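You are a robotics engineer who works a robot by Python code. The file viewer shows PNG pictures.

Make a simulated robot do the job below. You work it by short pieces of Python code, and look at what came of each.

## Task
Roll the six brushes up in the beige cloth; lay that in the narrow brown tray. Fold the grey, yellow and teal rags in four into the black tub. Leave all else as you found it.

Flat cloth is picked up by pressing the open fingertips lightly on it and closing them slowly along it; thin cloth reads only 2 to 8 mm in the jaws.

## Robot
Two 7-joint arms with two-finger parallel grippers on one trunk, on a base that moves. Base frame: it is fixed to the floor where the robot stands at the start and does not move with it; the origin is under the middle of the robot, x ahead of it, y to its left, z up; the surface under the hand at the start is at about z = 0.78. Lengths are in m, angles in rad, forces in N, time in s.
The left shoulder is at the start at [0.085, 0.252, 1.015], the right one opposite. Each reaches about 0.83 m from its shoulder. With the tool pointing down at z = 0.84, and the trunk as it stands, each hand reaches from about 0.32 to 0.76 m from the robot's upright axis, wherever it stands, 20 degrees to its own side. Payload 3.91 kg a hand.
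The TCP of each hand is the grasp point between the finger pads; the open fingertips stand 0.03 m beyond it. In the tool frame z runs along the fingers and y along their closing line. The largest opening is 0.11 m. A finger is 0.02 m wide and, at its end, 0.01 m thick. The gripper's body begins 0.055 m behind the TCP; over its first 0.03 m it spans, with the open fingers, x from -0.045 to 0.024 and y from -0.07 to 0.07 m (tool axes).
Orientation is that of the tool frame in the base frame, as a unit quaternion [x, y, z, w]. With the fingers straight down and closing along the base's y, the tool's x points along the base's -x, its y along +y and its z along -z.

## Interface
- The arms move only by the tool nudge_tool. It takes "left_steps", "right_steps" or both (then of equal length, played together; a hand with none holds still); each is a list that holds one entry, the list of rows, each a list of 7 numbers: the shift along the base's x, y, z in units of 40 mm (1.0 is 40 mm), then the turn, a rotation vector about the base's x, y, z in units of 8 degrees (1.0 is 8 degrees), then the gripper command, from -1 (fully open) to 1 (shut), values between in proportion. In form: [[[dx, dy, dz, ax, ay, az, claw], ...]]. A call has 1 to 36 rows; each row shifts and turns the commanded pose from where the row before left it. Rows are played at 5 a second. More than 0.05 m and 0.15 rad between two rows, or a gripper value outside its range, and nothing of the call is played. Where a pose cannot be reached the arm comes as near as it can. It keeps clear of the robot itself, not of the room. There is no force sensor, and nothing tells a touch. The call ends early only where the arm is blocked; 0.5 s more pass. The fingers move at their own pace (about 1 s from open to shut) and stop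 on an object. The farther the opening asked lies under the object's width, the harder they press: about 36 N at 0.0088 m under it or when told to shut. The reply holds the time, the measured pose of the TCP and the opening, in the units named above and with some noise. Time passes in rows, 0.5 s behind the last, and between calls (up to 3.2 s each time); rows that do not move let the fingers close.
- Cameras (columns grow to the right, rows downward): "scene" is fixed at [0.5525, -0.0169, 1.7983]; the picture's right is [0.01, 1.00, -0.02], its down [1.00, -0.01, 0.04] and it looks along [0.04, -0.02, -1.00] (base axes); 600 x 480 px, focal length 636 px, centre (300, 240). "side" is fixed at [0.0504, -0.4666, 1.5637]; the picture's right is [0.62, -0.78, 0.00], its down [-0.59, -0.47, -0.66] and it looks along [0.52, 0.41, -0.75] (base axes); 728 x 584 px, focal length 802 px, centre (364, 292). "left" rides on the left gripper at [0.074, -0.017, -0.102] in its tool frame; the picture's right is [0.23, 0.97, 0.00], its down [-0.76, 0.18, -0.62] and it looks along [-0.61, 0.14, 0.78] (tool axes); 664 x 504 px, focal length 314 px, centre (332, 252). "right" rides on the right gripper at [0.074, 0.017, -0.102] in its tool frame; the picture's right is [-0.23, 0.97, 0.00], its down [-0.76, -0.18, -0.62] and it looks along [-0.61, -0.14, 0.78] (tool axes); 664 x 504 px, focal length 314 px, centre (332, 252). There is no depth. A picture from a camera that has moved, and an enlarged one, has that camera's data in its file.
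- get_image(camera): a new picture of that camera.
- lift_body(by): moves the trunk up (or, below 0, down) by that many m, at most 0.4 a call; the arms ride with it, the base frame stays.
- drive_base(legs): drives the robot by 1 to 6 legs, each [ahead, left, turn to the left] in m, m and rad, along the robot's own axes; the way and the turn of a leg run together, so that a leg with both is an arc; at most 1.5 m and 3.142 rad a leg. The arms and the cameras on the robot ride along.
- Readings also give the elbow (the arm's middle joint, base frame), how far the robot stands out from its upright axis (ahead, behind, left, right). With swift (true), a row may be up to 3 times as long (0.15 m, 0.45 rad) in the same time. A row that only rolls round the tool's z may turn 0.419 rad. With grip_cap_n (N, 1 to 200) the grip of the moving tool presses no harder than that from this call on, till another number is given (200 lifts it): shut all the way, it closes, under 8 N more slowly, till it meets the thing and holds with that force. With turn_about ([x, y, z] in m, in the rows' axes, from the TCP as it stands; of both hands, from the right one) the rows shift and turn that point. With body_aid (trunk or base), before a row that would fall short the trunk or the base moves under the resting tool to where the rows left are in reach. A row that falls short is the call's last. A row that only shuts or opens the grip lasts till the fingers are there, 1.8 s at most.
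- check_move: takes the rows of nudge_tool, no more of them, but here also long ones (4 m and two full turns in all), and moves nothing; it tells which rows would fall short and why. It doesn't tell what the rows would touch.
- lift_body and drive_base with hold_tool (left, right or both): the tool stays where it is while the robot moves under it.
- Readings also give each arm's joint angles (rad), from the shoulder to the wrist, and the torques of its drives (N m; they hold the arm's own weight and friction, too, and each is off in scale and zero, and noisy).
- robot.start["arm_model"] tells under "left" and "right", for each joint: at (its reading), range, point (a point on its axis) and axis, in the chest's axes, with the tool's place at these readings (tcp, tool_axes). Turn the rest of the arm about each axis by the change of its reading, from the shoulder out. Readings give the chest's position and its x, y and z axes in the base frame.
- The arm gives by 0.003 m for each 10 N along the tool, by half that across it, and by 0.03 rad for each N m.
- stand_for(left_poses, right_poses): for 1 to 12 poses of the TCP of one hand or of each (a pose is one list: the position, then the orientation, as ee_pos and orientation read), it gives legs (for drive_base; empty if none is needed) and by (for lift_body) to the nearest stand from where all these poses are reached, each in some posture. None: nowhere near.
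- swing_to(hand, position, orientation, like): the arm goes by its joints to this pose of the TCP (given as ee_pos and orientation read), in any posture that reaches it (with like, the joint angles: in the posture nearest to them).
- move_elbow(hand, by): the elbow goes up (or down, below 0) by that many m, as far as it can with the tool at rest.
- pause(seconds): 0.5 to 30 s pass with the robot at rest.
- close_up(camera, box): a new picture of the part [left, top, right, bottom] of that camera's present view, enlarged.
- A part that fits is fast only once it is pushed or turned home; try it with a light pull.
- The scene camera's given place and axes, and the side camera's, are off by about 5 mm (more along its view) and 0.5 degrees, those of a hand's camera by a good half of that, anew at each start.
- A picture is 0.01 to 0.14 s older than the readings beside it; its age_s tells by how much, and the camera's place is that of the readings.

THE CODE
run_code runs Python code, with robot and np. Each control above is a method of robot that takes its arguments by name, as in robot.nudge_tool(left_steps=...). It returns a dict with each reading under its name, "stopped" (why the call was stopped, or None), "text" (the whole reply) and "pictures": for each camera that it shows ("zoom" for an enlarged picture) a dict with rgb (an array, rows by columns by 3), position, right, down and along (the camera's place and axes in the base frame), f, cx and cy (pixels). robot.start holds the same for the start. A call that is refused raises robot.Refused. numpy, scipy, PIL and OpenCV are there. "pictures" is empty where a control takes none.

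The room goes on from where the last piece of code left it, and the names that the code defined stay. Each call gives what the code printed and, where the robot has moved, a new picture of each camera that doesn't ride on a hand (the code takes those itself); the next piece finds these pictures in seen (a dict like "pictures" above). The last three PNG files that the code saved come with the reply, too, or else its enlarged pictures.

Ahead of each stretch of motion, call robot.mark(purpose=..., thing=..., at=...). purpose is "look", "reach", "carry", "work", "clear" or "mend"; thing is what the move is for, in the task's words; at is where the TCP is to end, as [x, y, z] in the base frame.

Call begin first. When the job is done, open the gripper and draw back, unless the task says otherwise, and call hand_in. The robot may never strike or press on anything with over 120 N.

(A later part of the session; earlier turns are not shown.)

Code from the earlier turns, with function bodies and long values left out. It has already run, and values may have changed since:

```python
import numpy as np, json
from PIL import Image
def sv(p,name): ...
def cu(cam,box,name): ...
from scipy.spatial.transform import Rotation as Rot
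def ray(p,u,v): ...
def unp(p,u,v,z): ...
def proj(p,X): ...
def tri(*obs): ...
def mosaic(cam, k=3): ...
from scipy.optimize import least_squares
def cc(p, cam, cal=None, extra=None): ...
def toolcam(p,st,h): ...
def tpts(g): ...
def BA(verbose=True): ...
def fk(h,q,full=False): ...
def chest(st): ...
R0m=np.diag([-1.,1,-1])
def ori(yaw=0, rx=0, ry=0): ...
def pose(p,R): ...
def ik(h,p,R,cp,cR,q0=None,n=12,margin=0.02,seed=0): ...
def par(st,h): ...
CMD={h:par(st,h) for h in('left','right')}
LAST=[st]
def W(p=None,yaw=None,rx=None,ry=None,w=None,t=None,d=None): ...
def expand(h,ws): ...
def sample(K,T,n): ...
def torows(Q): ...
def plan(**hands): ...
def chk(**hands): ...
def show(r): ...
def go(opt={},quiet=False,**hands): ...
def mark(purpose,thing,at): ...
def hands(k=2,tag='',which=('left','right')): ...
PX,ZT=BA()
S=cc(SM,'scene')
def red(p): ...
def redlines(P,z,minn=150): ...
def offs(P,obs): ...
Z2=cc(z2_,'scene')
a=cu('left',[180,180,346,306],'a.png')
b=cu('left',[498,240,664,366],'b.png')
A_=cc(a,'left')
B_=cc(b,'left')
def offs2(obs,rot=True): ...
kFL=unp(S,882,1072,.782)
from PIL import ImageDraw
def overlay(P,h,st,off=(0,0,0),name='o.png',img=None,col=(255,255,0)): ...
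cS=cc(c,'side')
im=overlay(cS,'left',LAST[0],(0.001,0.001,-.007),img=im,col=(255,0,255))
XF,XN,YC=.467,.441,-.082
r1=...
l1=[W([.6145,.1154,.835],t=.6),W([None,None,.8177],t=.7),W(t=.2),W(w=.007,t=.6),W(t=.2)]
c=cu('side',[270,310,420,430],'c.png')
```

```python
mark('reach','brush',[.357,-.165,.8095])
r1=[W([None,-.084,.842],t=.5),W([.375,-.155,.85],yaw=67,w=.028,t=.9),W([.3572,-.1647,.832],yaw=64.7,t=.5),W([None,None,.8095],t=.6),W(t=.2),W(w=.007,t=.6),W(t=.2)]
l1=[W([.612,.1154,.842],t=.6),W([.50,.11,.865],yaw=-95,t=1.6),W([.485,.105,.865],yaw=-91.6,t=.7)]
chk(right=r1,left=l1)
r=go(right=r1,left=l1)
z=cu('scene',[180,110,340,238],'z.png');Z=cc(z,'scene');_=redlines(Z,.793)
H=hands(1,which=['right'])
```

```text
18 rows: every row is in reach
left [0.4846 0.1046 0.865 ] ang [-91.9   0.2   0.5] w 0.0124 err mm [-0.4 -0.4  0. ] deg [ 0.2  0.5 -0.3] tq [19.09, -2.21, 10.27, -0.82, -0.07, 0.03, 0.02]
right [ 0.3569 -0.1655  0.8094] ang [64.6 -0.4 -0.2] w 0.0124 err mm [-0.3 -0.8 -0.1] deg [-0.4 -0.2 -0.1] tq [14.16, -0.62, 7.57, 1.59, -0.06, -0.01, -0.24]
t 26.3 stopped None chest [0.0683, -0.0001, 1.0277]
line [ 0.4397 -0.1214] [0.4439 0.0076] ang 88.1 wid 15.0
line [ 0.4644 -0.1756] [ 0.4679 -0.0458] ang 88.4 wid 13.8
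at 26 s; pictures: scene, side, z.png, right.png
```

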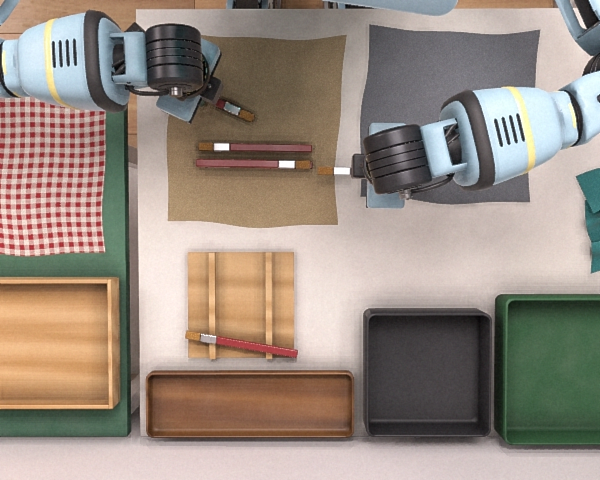

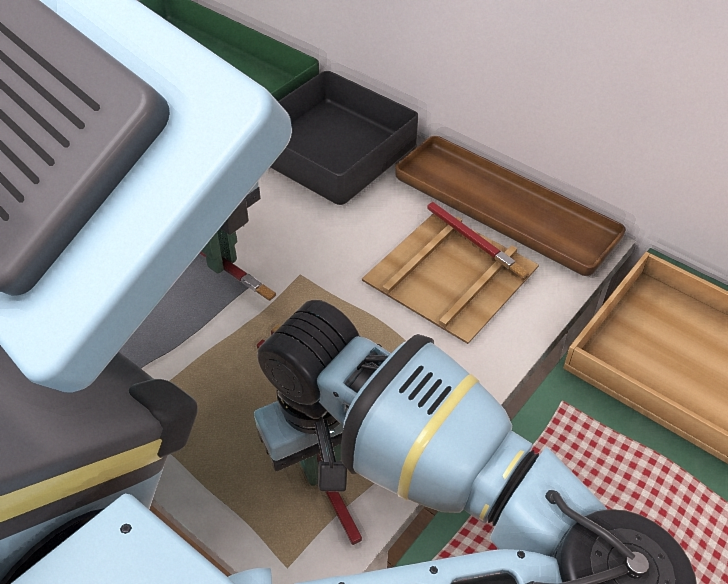

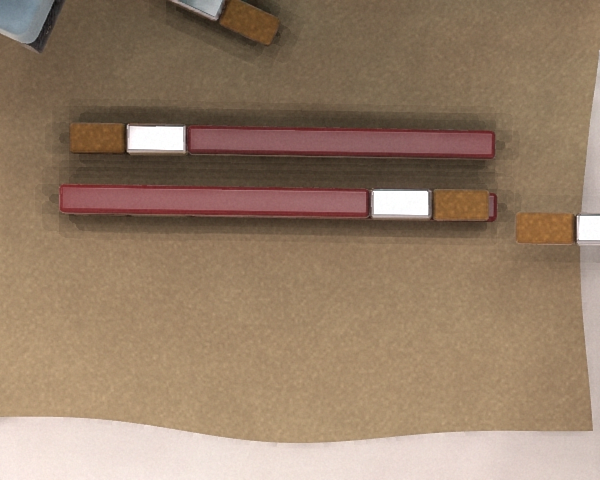

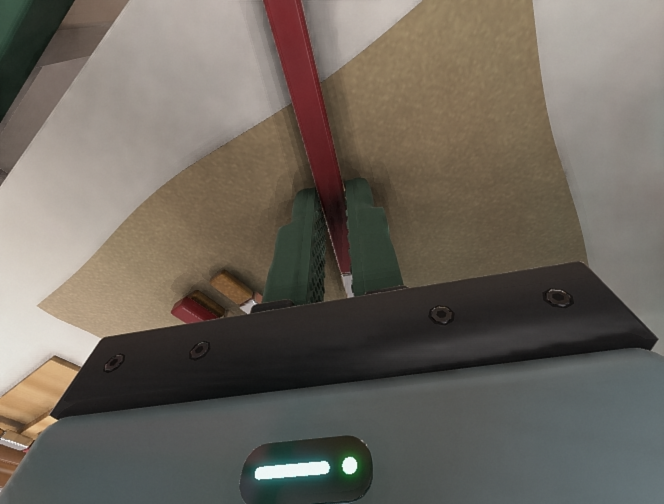

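```python
cp,cR=chest(LAST[0])
for rx in(0,-15,-30):
  for ry in(-5,-10,-15,-20,-25):
    R=ori(79.4,rx,ry);tip=np.array([.7495,-.122,.789]);p=tip-R.apply([0,0,.03])
    e,q=ik('right',p,R,cp,cR,q0=LAST[0]['right_joint angles'],n=2);print(rx,ry,round(e,4),q.round(2))
for x in(.46,.50,.53):
  for ry in(-45,-60):
    for h,y,yaw,rx in(('right',-.147,88,0),('left',-.017,-92,0)):
        R=ori(yaw,rx,ry);p=np.array([x,y,.80])-R.apply([0,0,.02])
        e,q=ik(h,p,R,cp,cR,q0=LAST[0][h+'_joint angles'],n=3);print(x,ry,h,round(e,4),q.round(2))
```

```text
0 -5 0.0208 [ 2.16 -0.17 -1.5   0.05  1.47 -1.47 -1.16]
0 -10 0.0003 [ 2.14 -0.02 -1.45  0.38  1.38 -1.42 -0.98]
0 -15 0.0 [ 2.12  0.12 -1.46  0.7   1.31 -1.37 -0.8 ]
0 -20 0.0003 [ 2.1   0.21 -1.47  0.89  1.23 -1.32 -0.68]
0 -25 0.0 [ 2.08  0.27 -1.48  1.03  1.15 -1.27 -0.58]
-15 -5 0.0286 [ 2.17 -0.03 -1.64  0.52  1.35 -1.58 -0.82]
-15 -10 0.0123 [ 2.17 -0.06 -1.65  0.48  1.32 -1.5  -0.81]
-15 -15 0.0001 [ 2.15 -0.09 -1.58  0.43  1.21 -1.45 -0.8 ]
-15 -20 0.0 [ 2.14  0.03 -1.59  0.7   1.14 -1.43 -0.63]
-15 -25 0.0003 [ 2.13  0.11 -1.6   0.87  1.06 -1.41 -0.5 ]
-30 -5 0.0476 [ 2.18 -0.14 -1.77  0.45  1.25 -1.69 -0.79]
-30 -10 0.0335 [ 2.17 -0.15 -1.77  0.45  1.21 -1.63 -0.73]
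-30 -15 0.0197 [ 2.16 -0.16 -1.78  0.45  1.17 -1.57 -0.68]
-30 -20 0.0051 [ 2.11 -0.34 -1.77  0.09  1.12 -1.44 -0.8 ]
-30 -25 0.0 [ 2.13 -0.14 -1.74  0.52  1.01 -1.49 -0.54]
0.46 -45 right 0.0027 [ 2.57  0.53 -2.25  2.49  0.65 -1.39  0.64]
0.46 -45 left 0.0001 [ 2.21  0.12 -1.82  2.15  0.77 -1.72  0.46]
0.46 -60 right 0.0146 [ 2.52  0.35 -2.41  2.49  0.36 -1.64  0.9 ]
0.46 -60 left 0.0 [ 2.17  0.05 -1.95  2.18  0.49 -1.89  0.56]
0.5 -45 right 0.0 [ 2.06  0.74 -1.71  2.38  0.57 -1.57  0.16]
0.5 -45 left 0.0 [ 2.2   0.16 -1.8   2.05  0.74 -1.64  0.34]
0.5 -60 right 0.0 [ 2.05  0.71 -1.89  2.43  0.18 -1.66  0.3 ]
0.5 -60 left 0.0 [ 2.17  0.1  -1.93  2.09  0.45 -1.78  0.46]
0.53 -45 right 0.0 [ 2.06  0.73 -1.68  2.28  0.59 -1.51  0.09]
0.53 -45 left 0.0 [ 2.19  0.18 -1.79  1.96  0.73 -1.58  0.26]
0.53 -60 right 0.0 [ 2.04  0.71 -1.85  2.34  0.2  -1.57  0.25]
0.53 -60 left 0.0 [ 2.16  0.13 -1.91  2.02  0.43 -1.7   0.39]
at 26 s; pictures: none, as the robot has not moved
```

```python
def pr(R):
    ry,rx,yaw=(R*Rot.from_matrix(R0m).inv()).as_euler('YXZ',degrees=True);return dict(yaw=yaw,rx=rx,ry=ry)
mark('carry','brush',[.4411,-.082,.8185])
r1=[W([.362,-.158,.834],t=.5),W([.4411,-.085,.838],yaw=88.2,t=1.2),W([.4411,-.081,.8185],t=.7),W(t=.2),W(w=.017,t=.4),W(t=.2)]
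r=go(right=r1,quiet=True)
RE=Rot.from_rotvec(np.radians(-13)*np.array([.1833,.983,0]))*ori(79.4)
tipE=np.array([.7502,-.117,.7905]);pE=tipE-RE.apply([0,0,.03]);hE=pE-RE.apply([0,0,.035])
mark('carry','brush',[.4663,-.082,.834])
r1=[W([None,-.083,.845],t=.5),W([.62,-.15,.875],w=.032,t=1.1),W(hE,**pr(RE),t=1.1),W(t=.5),W(t=.2),W(t=.4),W(t=.2)]
l1=[W([.484,.10,.865],t=.5),W([.468,.01,.86],yaw=-91.2,t=1.1),W([.4663,-.082,.848],t=1.0),W([None,None,.834],t=.6),W(t=.2),W(w=.018,t=.4),W(t=.2)]
chk(right=r1,left=l1)
r=go(right=r1,left=l1)
H=hands(1);c=cu('side',[270,310,420,430],'c.png')
```

```text
21 rows: every row is in reach
left [ 0.4662 -0.082   0.8345] ang [-91.5   0.    0.2] w 0.0184 err mm [-0.1  0.   0.5] deg [ 0.   0.2 -0.3] tq [19.01, -1.79, 9.96, -0.4, -0.17, 0.11, 0.0]
right [ 0.7357 -0.1156  0.8537] ang [ 79.3  -2.7 -12.8] w 0.0324 err mm [-0.1 -1.3 -0.1] deg [-0.2 -0.  -0.4] tq [25.03, -1.12, 5.93, 1.66, -0.34, 0.16, -0.27]
t 34.9 stopped None chest [0.0685, 0.0001, 1.0267]
at 35 s; pictures: scene, side, left.png, right.png, c.png
```

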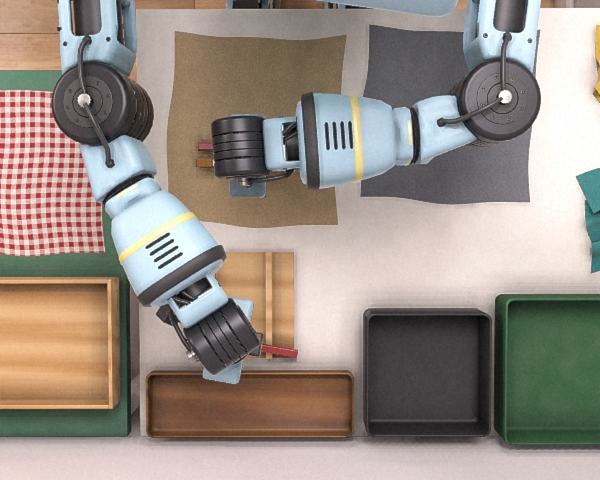

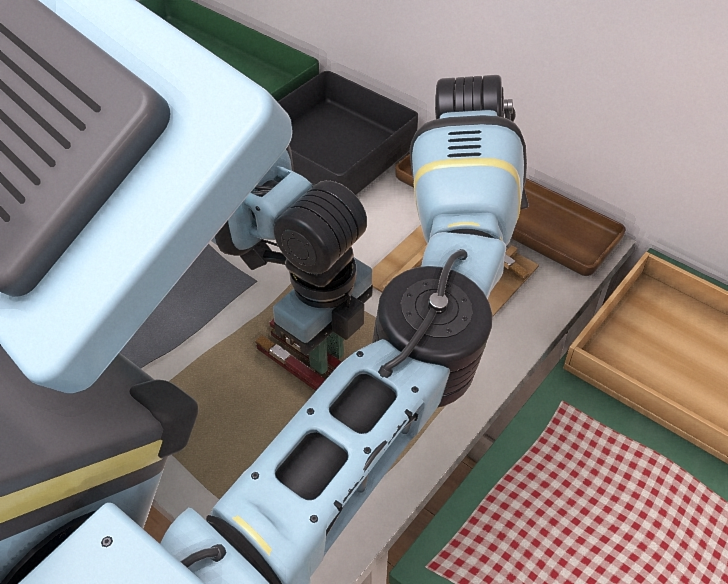

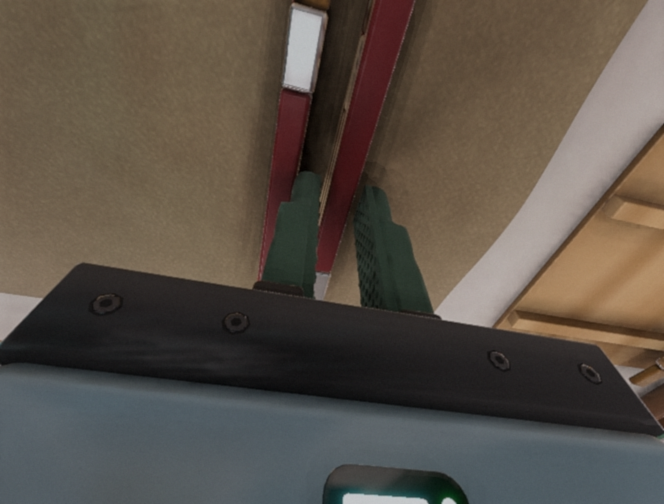

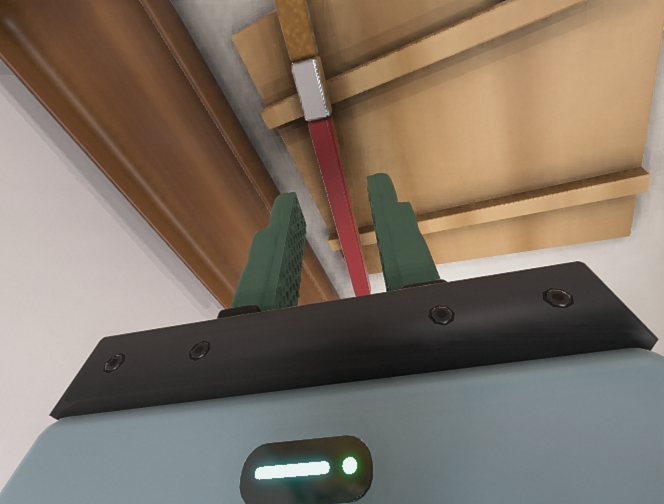

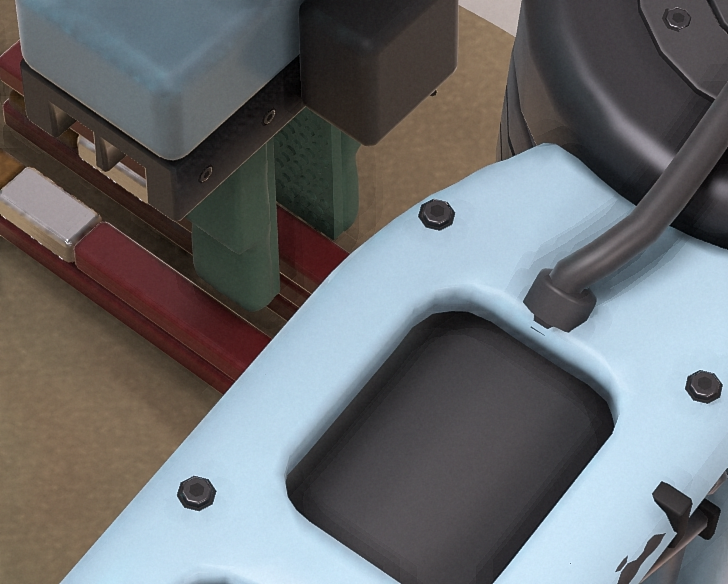

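```python
P=cc(H['right'],'right')
oR=offs2([(P,PX['fE'],(311,89)),(P,(.7446,-.1466,.7985),(319,121)),(P,PX['kNL'],(629,236)),(P,unp(S,566,1073,.782),(233,37)),(P,unp(S,638,1076,.791),(265,121)),(P,unp(S,806,757,.791),(648,183))])
_=redlines(P,.798-oR[2])
```

```text
true minus told [-0.0002  0.0018  0.0039 -0.0035 -0.0011  0.0022] res [ 0.5  1.3 -0.6 -1.1 -0.4 -0.5 -0.9  0.1  0.9 -0.3  0.5  0.3]
line [ 0.7452 -0.1478] [ 0.7683 -0.0194] ang 79.8 wid 11.9
at 35 s; pictures: none, as the robot has not moved
```

```python
RE=Rot.from_rotvec(np.radians(-13)*np.array([.1833,.983,0]))*ori(79.9)
tipE=np.array([.7514,-.116,.7876]);pE=tipE-RE.apply([0,0,.03])
mark('reach','brush',pE)
r1=[W(pE-RE.apply([0,0,.018]),**pr(RE),w=.03,t=.6),W(pE,t=.6),W(t=.2),W(w=.007,t=.6),W(t=.2)]
l1=[W([None,-.08,.858],t=.5),W([.50,.0,.88],yaw=-60,w=.025,t=.8),W([.53,.06,.885],yaw=-35,t=.9)]
r=go(right=r1,left=l1)
H=hands(1,which=['right']);z=cu('scene',[180,110,340,238],'z.png');Z=cc(z,'scene');_=redlines(Z,.797)
```

```text
left [0.5296 0.0599 0.8854] ang [-35.2  -0.3   0.5] w 0.0246 err mm [-0.4 -0.1  0.4] deg [-0.3  0.5 -0.2] tq [20.5, -1.86, 10.18, -0.77, -0.05, 0.09, 0.04]
right [ 0.7445 -0.116   0.8165] ang [ 79.9  -2.5 -12.9] w 0.0124 err mm [-0.3 -1.2 -0.3] deg [-0.1 -0.1 -0.3] tq [25.78, -1.56, 4.97, 1.27, -0.29, 0.17, -0.2]
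t 38.0 stopped None chest [0.0685, 0.0001, 1.0267]
line [ 0.4389 -0.1711] [ 0.4416 -0.0414] ang 88.8 wid 11.8
line [ 0.4655 -0.123 ] [0.4692 0.008 ] ang 88.4 wid 14.6
at 38 s; pictures: scene, side, right.png, z.png
```

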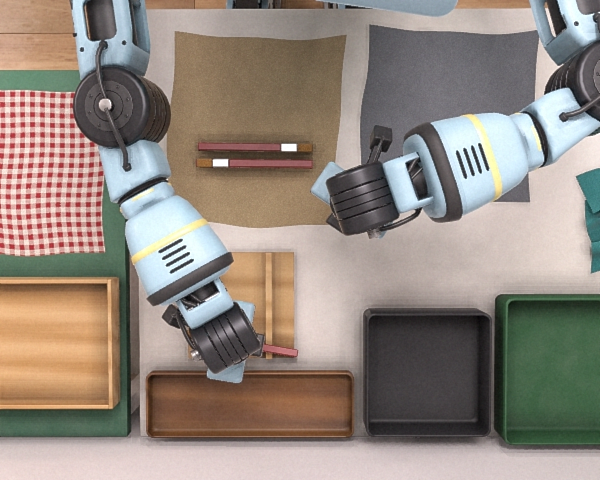

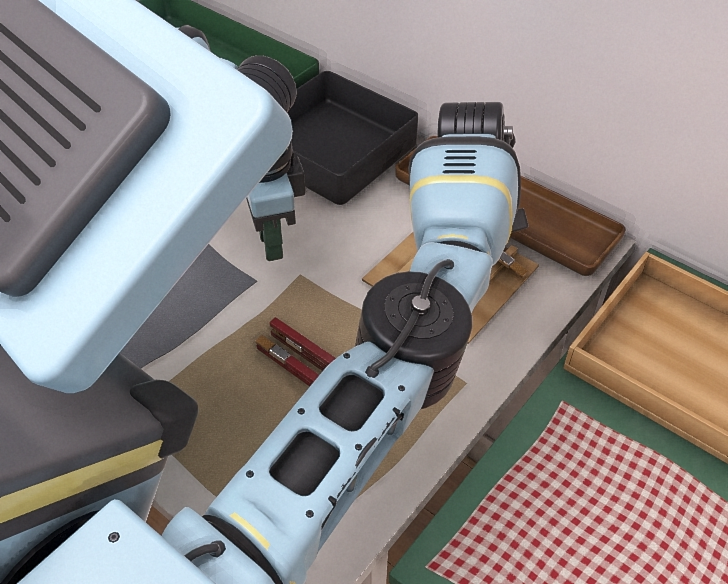

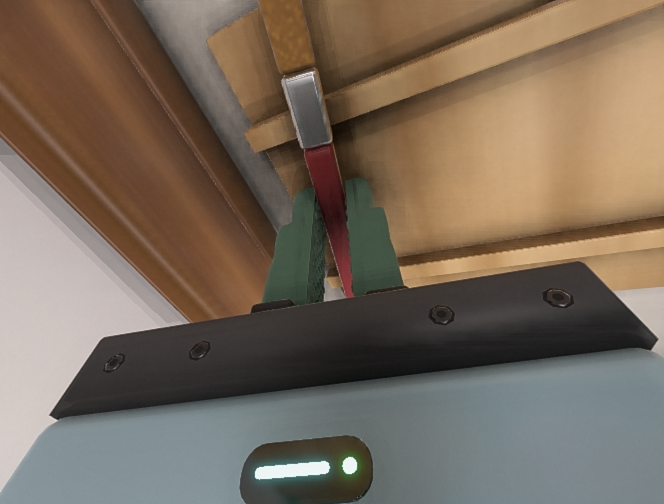

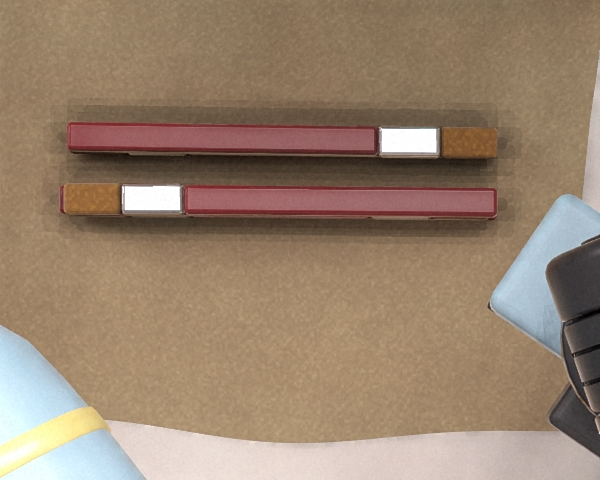

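```python
mark('carry','brush',[.4411,-.091,.8247])
r1=[W(d=[-.008,0,.03],t=.6),W([.48,-.098,.856],yaw=87,rx=0,ry=0,t=1.7),W([.4411,-.091,.842],yaw=88.5,t=.6),W([None,None,.8247],t=.6),W(t=.2),W(w=.017,t=.4),W(t=.2)]
chk(right=r1)
r=go(right=r1)
H=hands(1);c=cu('side',[270,310,420,430],'c.png')
```

```text
22 rows: every row is in reach
left [0.5296 0.0598 0.8854] ang [-35.2  -0.3   0.5] w 0.0246 err mm [-0.4 -0.2  0.4] deg [-0.3  0.5 -0.2] tq [20.62, -2.19, 10.03, -1.08, -0.06, -0.01, 0.0]
right [ 0.4413 -0.0916  0.8249] ang [88.1 -0.5 -0.3] w 0.0173 err mm [ 0.2 -0.6  0.2] deg [-0.5 -0.3 -0.4] tq [17.95, -1.43, 9.04, 1.36, -0.16, 0.02, -0.21]
t 43.2 stopped None chest [0.0681, -0.0001, 1.0279]
at 43 s; pictures: scene, side, left.png, right.png, c.png
```

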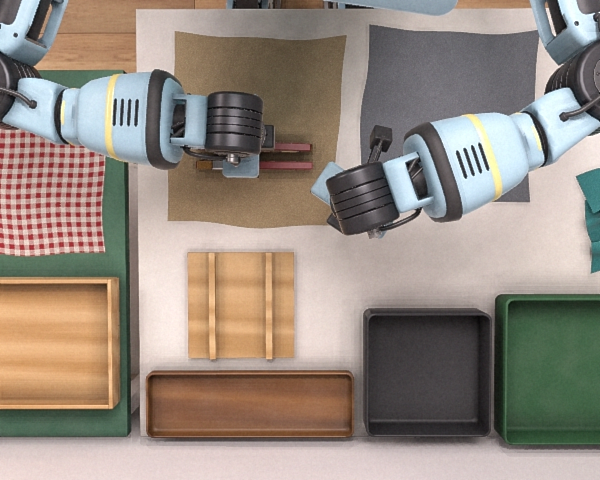

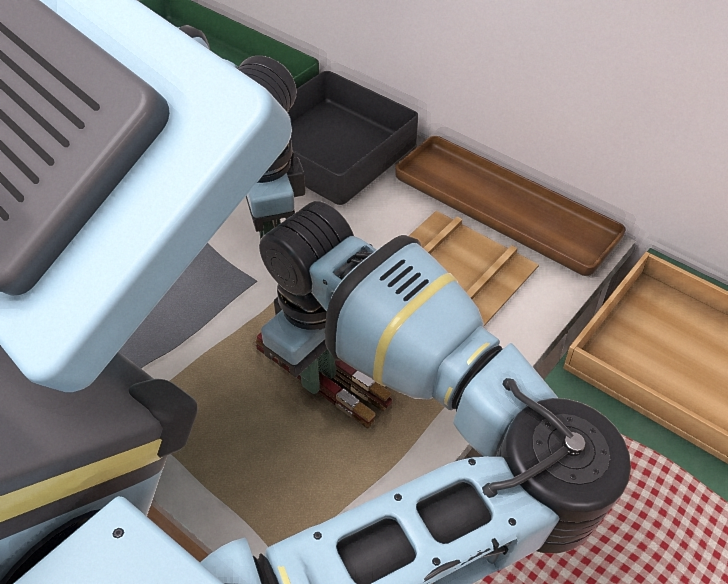

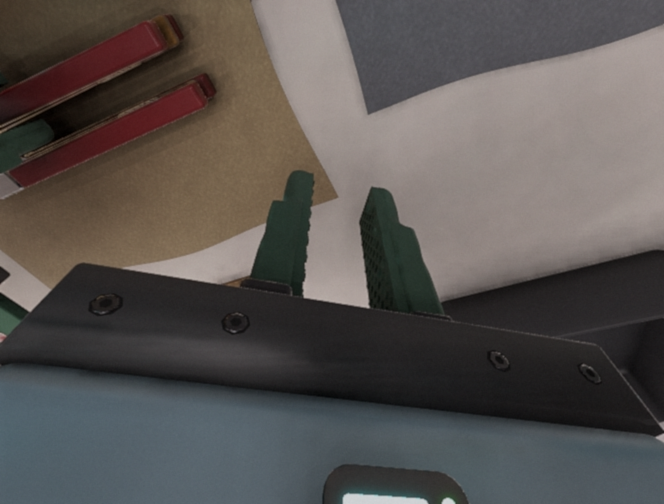

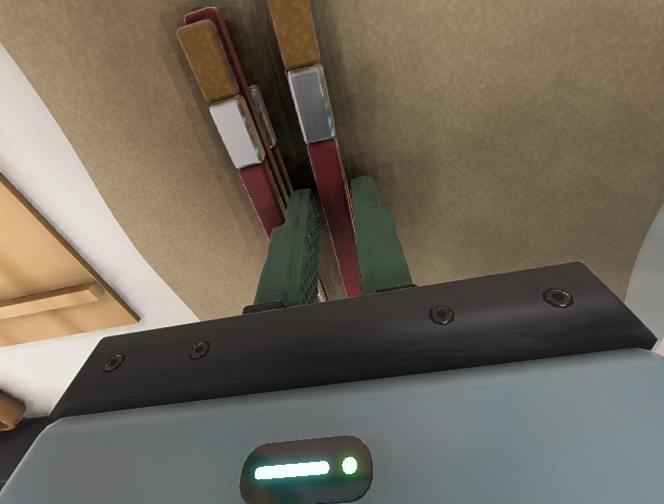

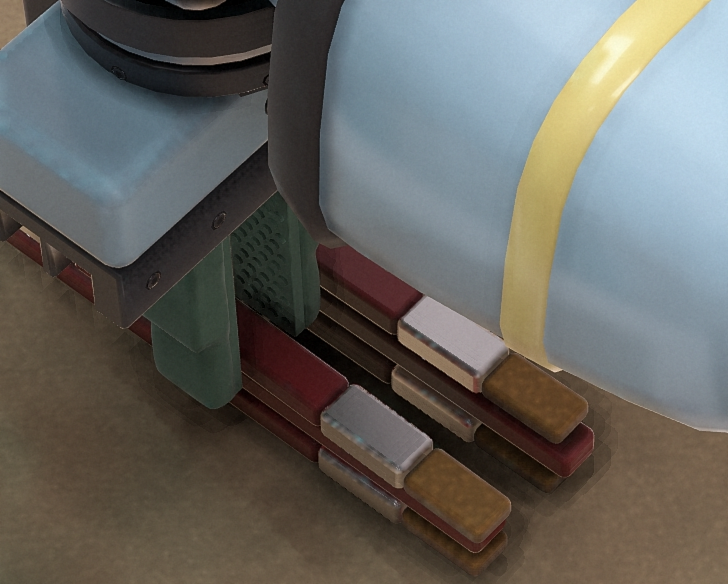

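```python
mark('work','brushes',[.448,-.084,.811])
r1=[W([.4411,-.09,.836],t=.4),W([.4545,-.085,.84],w=.054,t=.7),W([.4545,-.084,.811],t=.8),W([.4475,-.084,.811],w=.0225,t=1.6),W(t=.2)]
r=go(right=r1)
H=hands(1,which=['right']);c=cu('side',[270,310,420,430],'c.png')
```

```text
left [0.5296 0.0598 0.8854] ang [-35.2  -0.3   0.5] w 0.0246 err mm [-0.4 -0.2  0.4] deg [-0.3  0.5 -0.2] tq [20.56, -2.05, 10.44, -0.9, -0.04, 0.04, -0.02]
right [ 0.4472 -0.0848  0.8114] ang [88.1 -0.5 -0.3] w 0.0262 err mm [-0.3 -0.8  0.4] deg [-0.5 -0.3 -0.4] tq [18.3, -0.75, 9.14, 1.71, -0.07, 0.04, -0.27]
t 47.7 stopped None chest [0.0682, -0.0001, 1.0279]
at 48 s; pictures: scene, side, right.png, c.png
```

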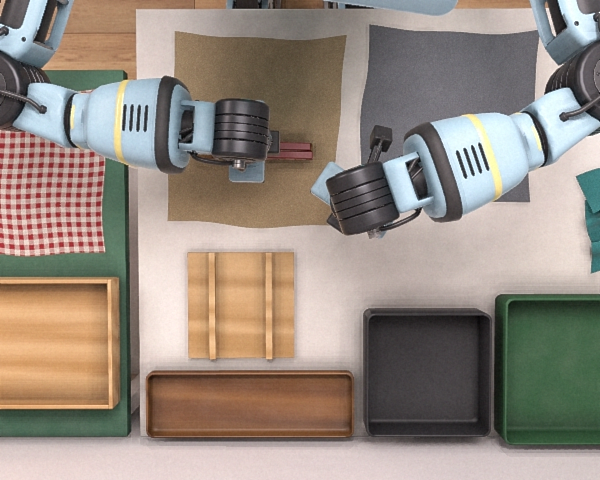

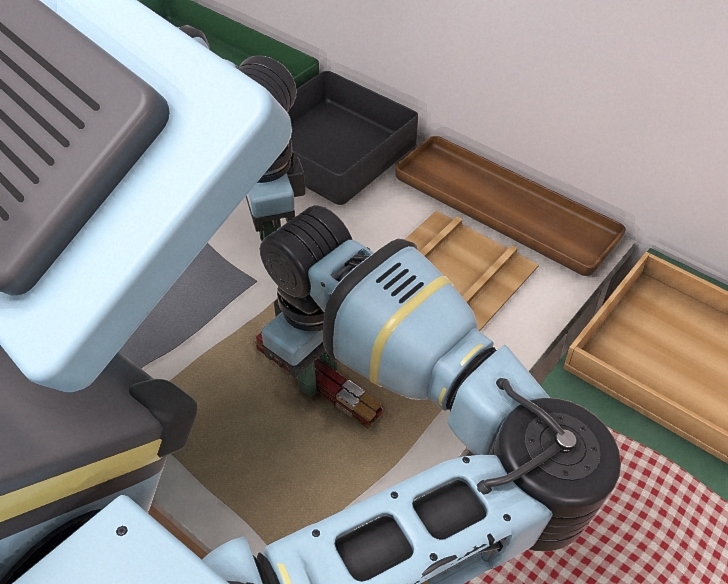

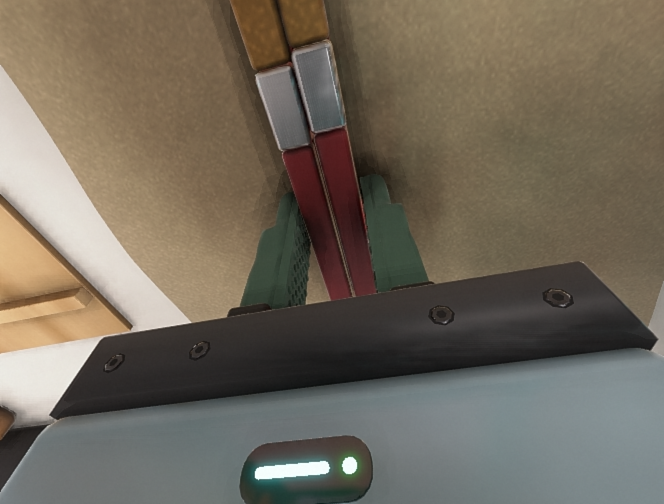

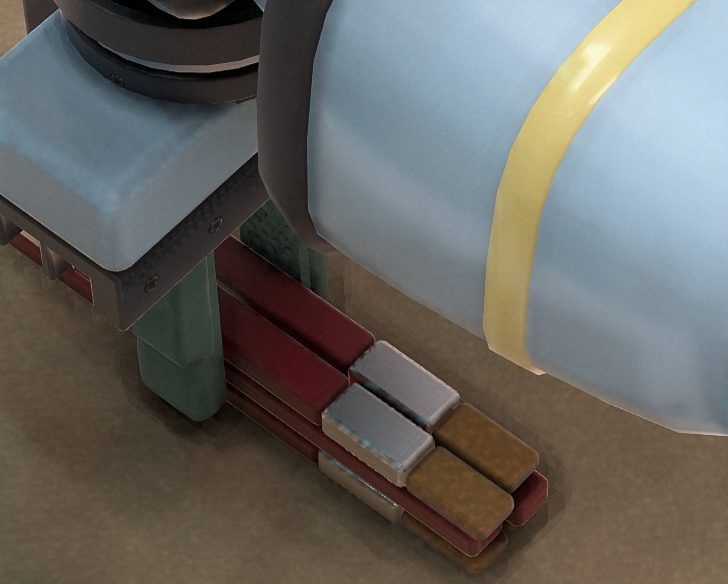

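```python
mark('reach','beige cloth',[.551,-.2,.807])
r1=[W(w=.036,t=.4),W([.4475,-.085,.848],t=.6),W([.53,-.185,.865],yaw=15,t=1.9),W([.551,-.1996,.845],yaw=-2,t=.8)]
l1=[W(t=.4),W(t=.6),W([.55,.04,.87],yaw=-8,w=.036,t=1.9),W([.558,.022,.852],yaw=-2,t=.8)]
chk(right=r1,left=l1)
r=go(right=r1,left=l1)
r=robot.lift_body(by=0.12,hold_tool='both');LAST[0]=r;show(r);print(r['text'])
H=hands(1);c=cu('side',[250,230,500,430],'c.png')
```

```text
24 rows: every row is in reach
left [0.558  0.0222 0.8524] ang [-2.3 -0.3  0.1] w 0.0365 err mm [0.  0.2 0.4] deg [-0.3  0.1 -0.3] tq [21.1, -1.93, 9.87, -0.81, -0.08, 0.12, -0.01]
right [ 0.5506 -0.1999  0.8451] ang [-2.2 -0.2  0.5] w 0.0359 err mm [-0.4 -0.3  0.1] deg [-0.2  0.5 -0.2] tq [19.75, -1.02, 9.49, 1.05, -0.19, 0.17, -0.19]
t 52.9 stopped None chest [0.0684, 0.0001, 1.0267]
left [0.5573 0.0214 0.851 ] ang [-2.3 -0.3  0.1] w 0.0365 err mm [-0.7 -0.6 -1. ] deg [-0.3  0.1 -0.3] tq [22.73, -2.34, 9.69, -0.14, -0.02, -0.07, 0.05]
right [ 0.5507 -0.2007  0.8445] ang [-1.9 -0.2  0.5] w 0.0359 err mm [-0.3 -1.1 -0.5] deg [-0.2  0.5  0.1] tq [21.32, 0.03, 9.63, 1.65, -0.07, -0.1, -0.18]
t 55.4 stopped None chest [0.0471, 0.0, 1.1402]
clock: 55.4
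left_ee_pos: [0.5573, 0.0214, 0.851]
left_orientation: [0.02, 1.0, -0.003, -0.001]
left_grip_width: 0.0365
left_joint angles: [1.946, 0.173, -1.696, 1.271, 1.522, -1.4, 1.068]
left_joint torques: [22.73, -2.34, 9.69, -0.14, -0.02, -0.07, 0.05]
left_elbow: [0.3961, 0.28, 1.093]
right_ee_pos: [0.5507, -0.2007, 0.8445]
right_orientation: [0.017, 1.0, -0.002, -0.004]
right_grip_width: 0.0359
right_joint angles: [1.861, 0.635, -1.583, 1.55, 1.426, -1.454, 0.96]
right_joint torques: [21.32, 0.03, 9.63, 1.65, -0.07, -0.1, -0.18]
right_elbow: [0.3461, -0.4249, 1.0769]
trunk travel left (down, up): [-0.395, 0.119]
robot x, y, heading: [0.0002, -0.0014, -0.002]
stands out: [0.61, 0.29, 0.35, 0.49]
chest position: [0.0471, 0.0, 1.1402]
chest axes: [[0.8887, 0.0, -0.4585], [0.0, 1.0, 0.0], [0.4585, 0.0, 0.8887]]
at 55 s; pictures: scene, side, left.png, right.png, c.png
```

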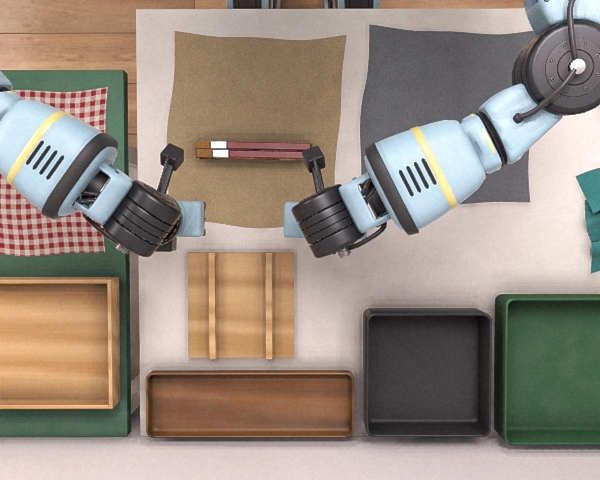

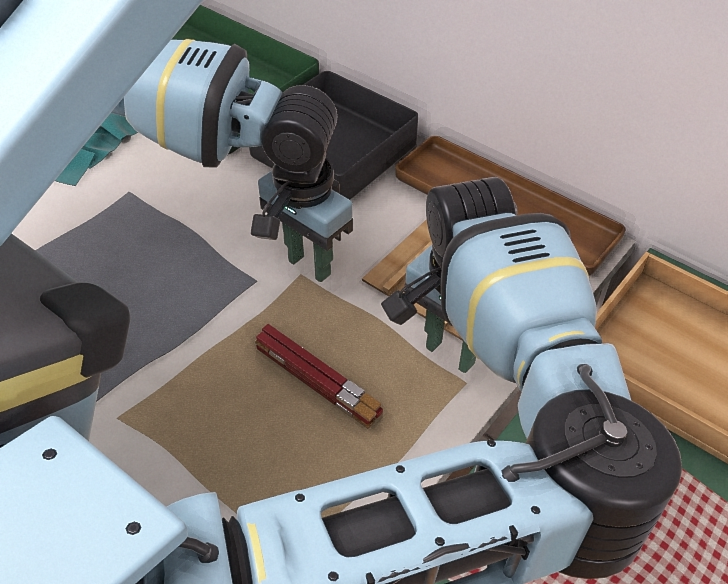

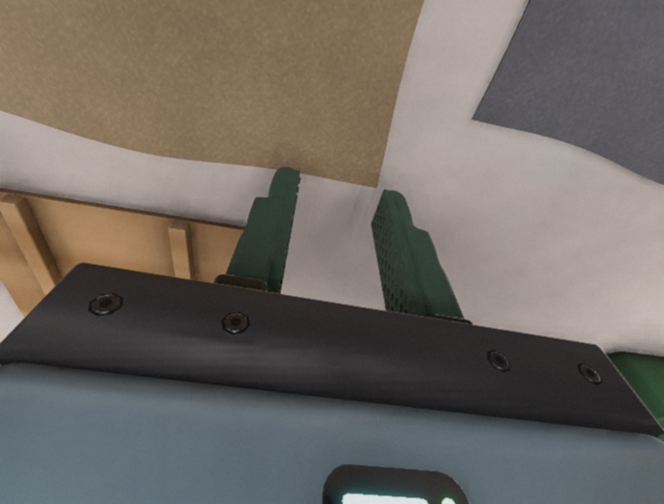

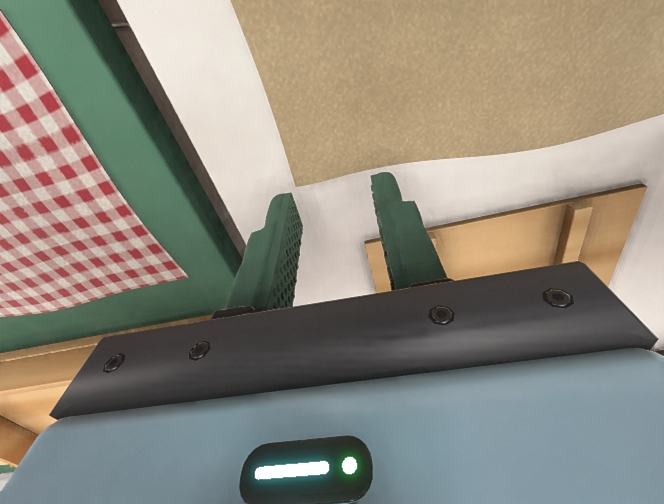

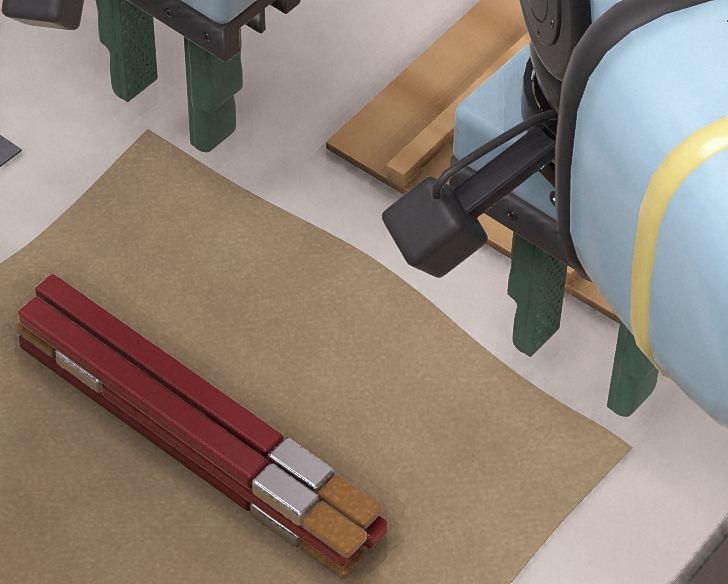

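```python
for h in CMD: CMD[h][:3]=LAST[0][h+'_ee_pos']
Cc=cc(c,'side');PL=cc(H['left'],'left');PR=cc(H['right'],'right')
bFL=unp(Cc,148,130,.7806);bFR=unp(Cc,632,447,.7806);gFR=unp(Cc,22,150,.7806);print(bFL,bFR,gFR)
oL=offs2([(PL,(.5647,.048,.7806),(377,187)),(PL,(.5202,.0845,.7806),(472,119)),(PL,PX['r2'],(177,228)),(PL,PX['r1'],(6,201))])
oR=offs2([(PR,(.5548,-.2246,.7806),(296,186)),(PR,PX['kNR'],(365,242)),(PR,PX['kNL'],(647,186)),(PR,PX['rFL'],(188,277)),(PR,PX['r2'],(580,208))])
c1=cu('side',[270,230,350,294],'c1.png');C1=cc(c1,'side');im=overlay(C1,'left',LAST[0],oL[:3],'c1.png')
c2=cu('side',[410,320,490,384],'c2.png');C2=cc(c2,'side');im=overlay(C2,'right',LAST[0],oR[:3],'c2.png')
```

```text
[0.5639 0.046  0.7806] [ 0.5539 -0.2255  0.7806] [0.5191 0.0829 0.7806]
true minus told [ 0.0002  0.003  -0.0055  0.001   0.0014 -0.0065] res [-0.3  0.3  0.2  0.5  0.3 -1.3 -0.3  0.4]
true minus told [-0.0001  0.0007  0.0039  0.0044  0.0012  0.0009] res [-1.   1.  -0.6 -0.4 -1.3  0.4  0.7 -0.9  2.2 -0.3]
at 55 s; pictures: c1.png, c2.png
```

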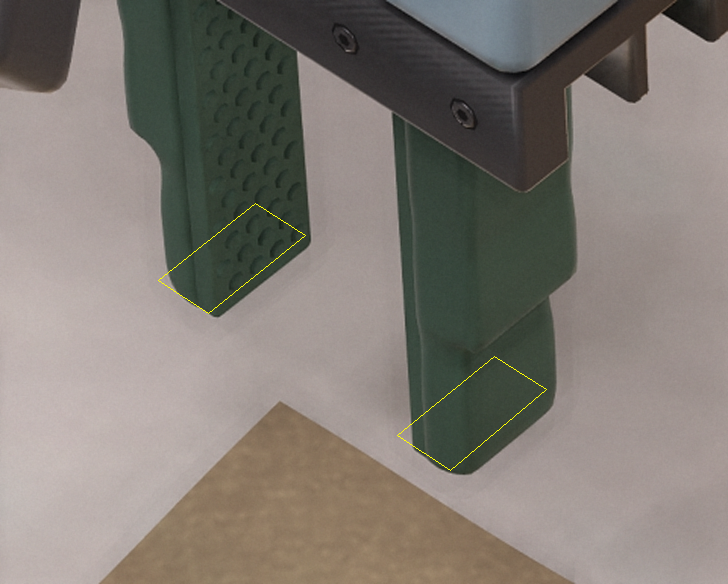

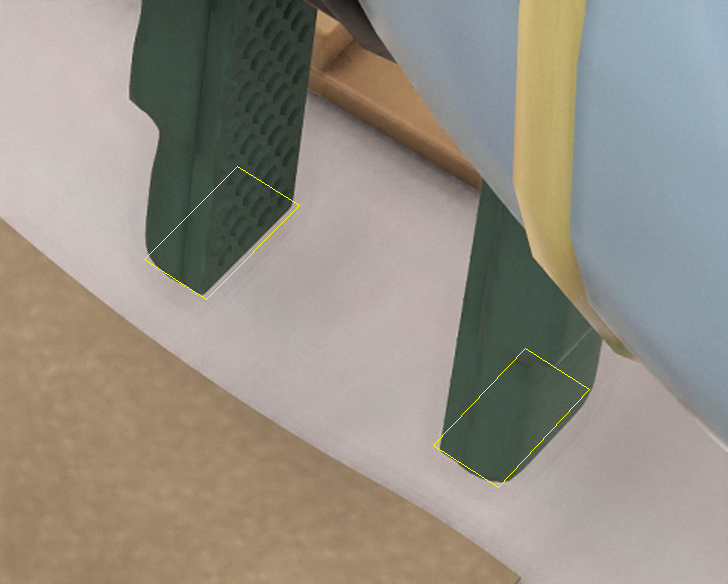

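```python
ZL,ZR=.7844,.7746
mark('reach','beige cloth',[.550,-.2,.805])
r1=[W([.550,-.2005,ZR+.04],t=.7),W([None,None,ZR+.0305],t=.6),W(t=.2),W([.5505,-.1855,None],w=0,t=2.0),W(t=.2)]
l1=[W([.559,.021,ZL+.04],t=.7),W([None,None,ZL+.0305],t=.6),W(t=.2),W([.5585,.006,None],w=0,t=2.0),W(t=.2)]
chk(right=r1,left=l1)
r=go(right=r1,left=l1)
a=cu('left',[212,90,472,288],'a.png');b=cu('right',[202,90,462,288],'b.png');c=cu('side',[250,230,500,430],'c.png')
```

```text
19 rows: every row is in reach
left [0.5582 0.0069 0.8166] ang [-2.2 -0.3  0.2] w 0.0 err mm [-0.3  0.9  1.7] deg [-0.3  0.2 -0.2] tq [22.02, -2.68, 9.3, 0.11, -0.07, 0.04, 0.03]
right [ 0.5507 -0.1853  0.8069] ang [-2.3 -0.5  0.4] w 0.0019 err mm [0.2 0.2 1.8] deg [-0.5  0.4 -0.3] tq [19.41, -0.68, 8.21, 2.21, 0.02, 0.2, -0.2]
t 59.6 stopped None chest [0.047, 0.0, 1.1402]
at 60 s; pictures: scene, side, a.png, b.png, c.png
```

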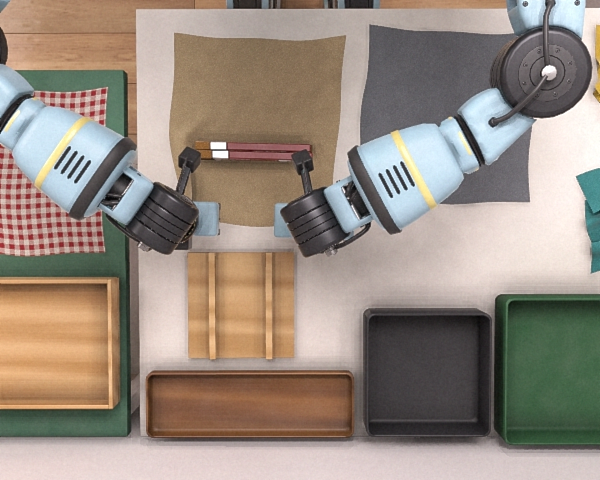

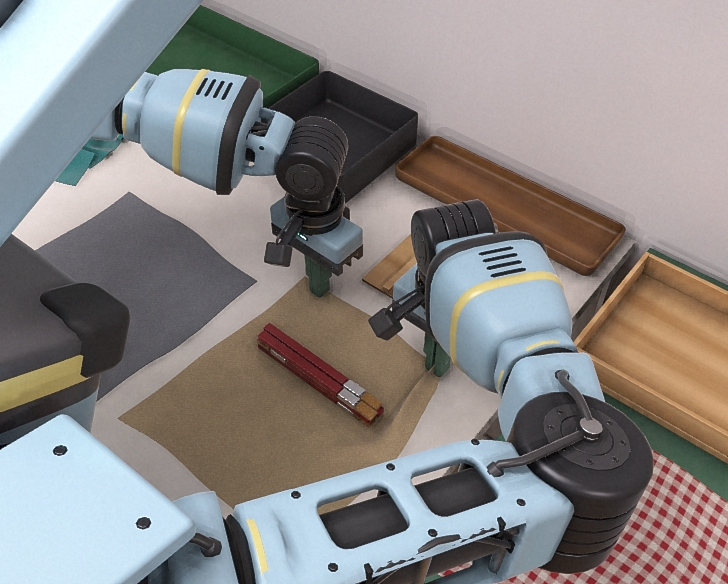

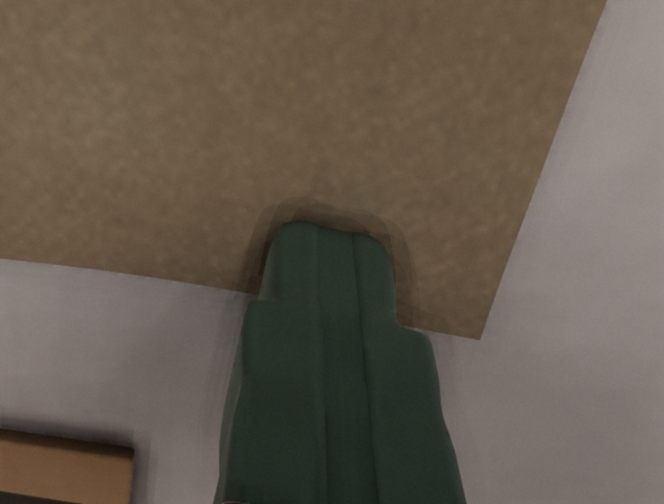

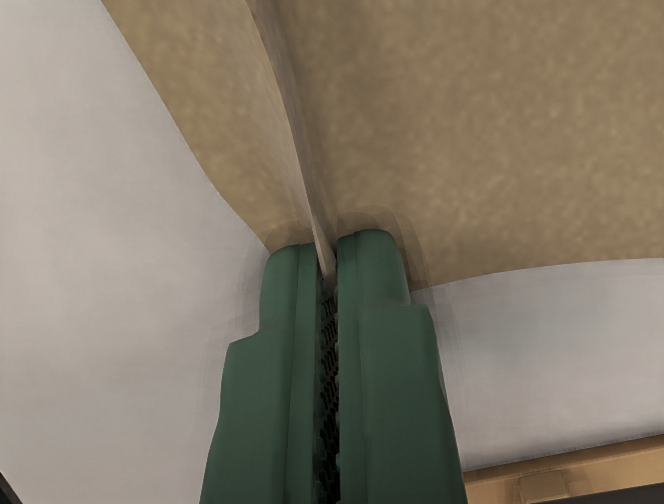

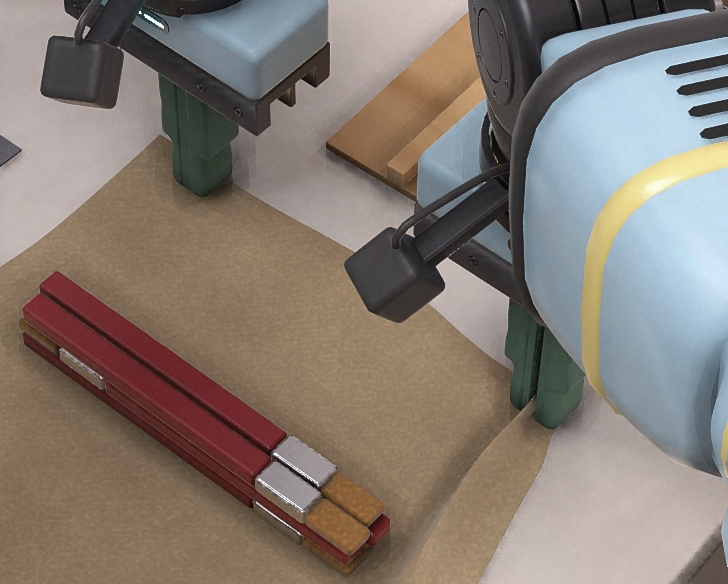

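```python
k=unp(cc(a,'left'),481,339,ZL+.002);print(k)
w0=.046;yc=k[1]-.006-w0/2
mark('mend','beige cloth',[.558,yc,.813])
l1=[W([None,None,ZL+.039],t=.4),W([k[0]-.008,yc,ZL+.039],w=w0,t=.7),W([None,None,ZL+.0285],t=.6),W(t=.2),W([None,yc-w0/2+.002,None],w=0,t=2.4),W(t=.2)]
r=go(left=l1)
a=cu('left',[212,90,472,288],'a.png');c=cu('side',[250,230,500,430],'c.png')
```

```text
[0.5653 0.0391 0.7864]
left [ 0.558  -0.01    0.8161] ang [-2.3 -0.6  0.2] w 0.0019 err mm [0.7 0.9 3.2] deg [-0.6  0.2 -0.3] tq [19.8, -3.72, 8.03, -0.18, -0.04, 0.23, 0.03]
right [ 0.5506 -0.1852  0.8069] ang [-2.3 -0.5  0.4] w 0.0019 err mm [0.1 0.3 1.8] deg [-0.5  0.4 -0.3] tq [19.07, 0.04, 7.84, 2.2, 0.0, 0.12, -0.21]
t 65.0 stopped None chest [0.0468, 0.0001, 1.14]
at 65 s; pictures: scene, side, a.png, c.png
```

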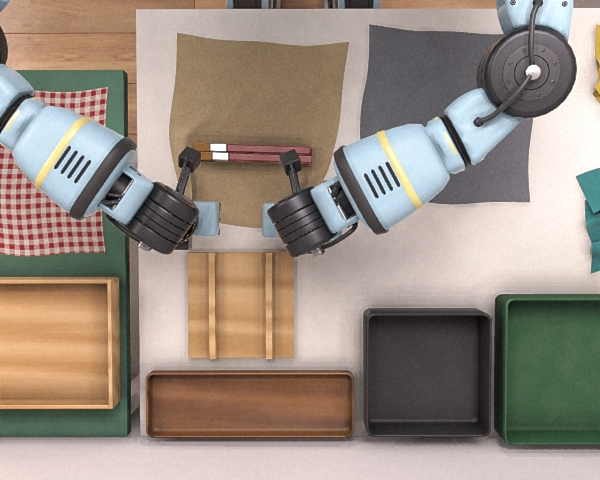

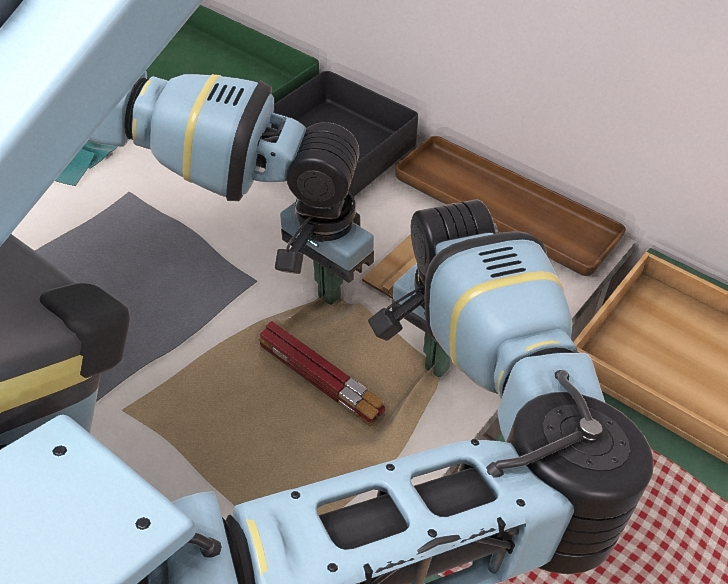

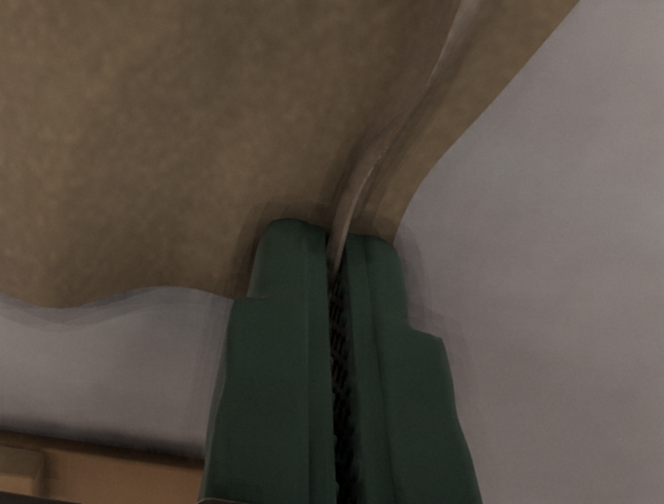

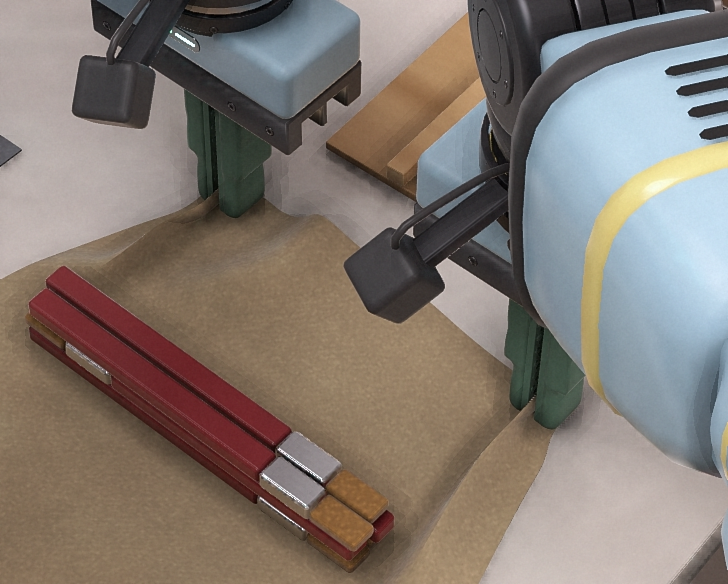

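```python
z=cu('scene',[150,20,370,240],'z.png');Z=cc(z,'scene');_=redlines(Z,.802)
def WT(pt,loc,yaw,rx=0,ry=0,w=None,t=None):
    return W(np.array(pt)-ori(yaw,rx,ry).apply(loc),yaw=yaw,rx=rx,ry=ry,w=w,t=t)
def arc(h):
    zt=ZL if h=='left' else ZR;y=.003 if h=='left' else -.1875;dx=.0045 if h=='left' else -.0055;loc=[.01,0,.03]
    y0=CMD[h][1]
    pts=[(.538,.018,-3,.5),(.515,.052,-12,.5),(.478,.074,-21,.5),(.44,.066,-30,.5),(.417,.04,-37,.5),(.412,.010,-40,.6)]
    return [WT([x+dx,y if i else (y+y0)/2,zt+dz],loc,-2.5,0,ry,t=t) for i,(x,dz,ry,t) in enumerate(pts)]
chk(left=arc('left'),right=arc('right'))
```

```text
line [ 0.4511 -0.1247] [0.4484 0.0047] ang 91.2 wid 27.2
line [ 0.4573 -0.0138] [0.4639 0.0079] ang 73.3 wid 13.7
16 rows: every row is in reach
at 65 s; pictures: scene, side, z.png
```

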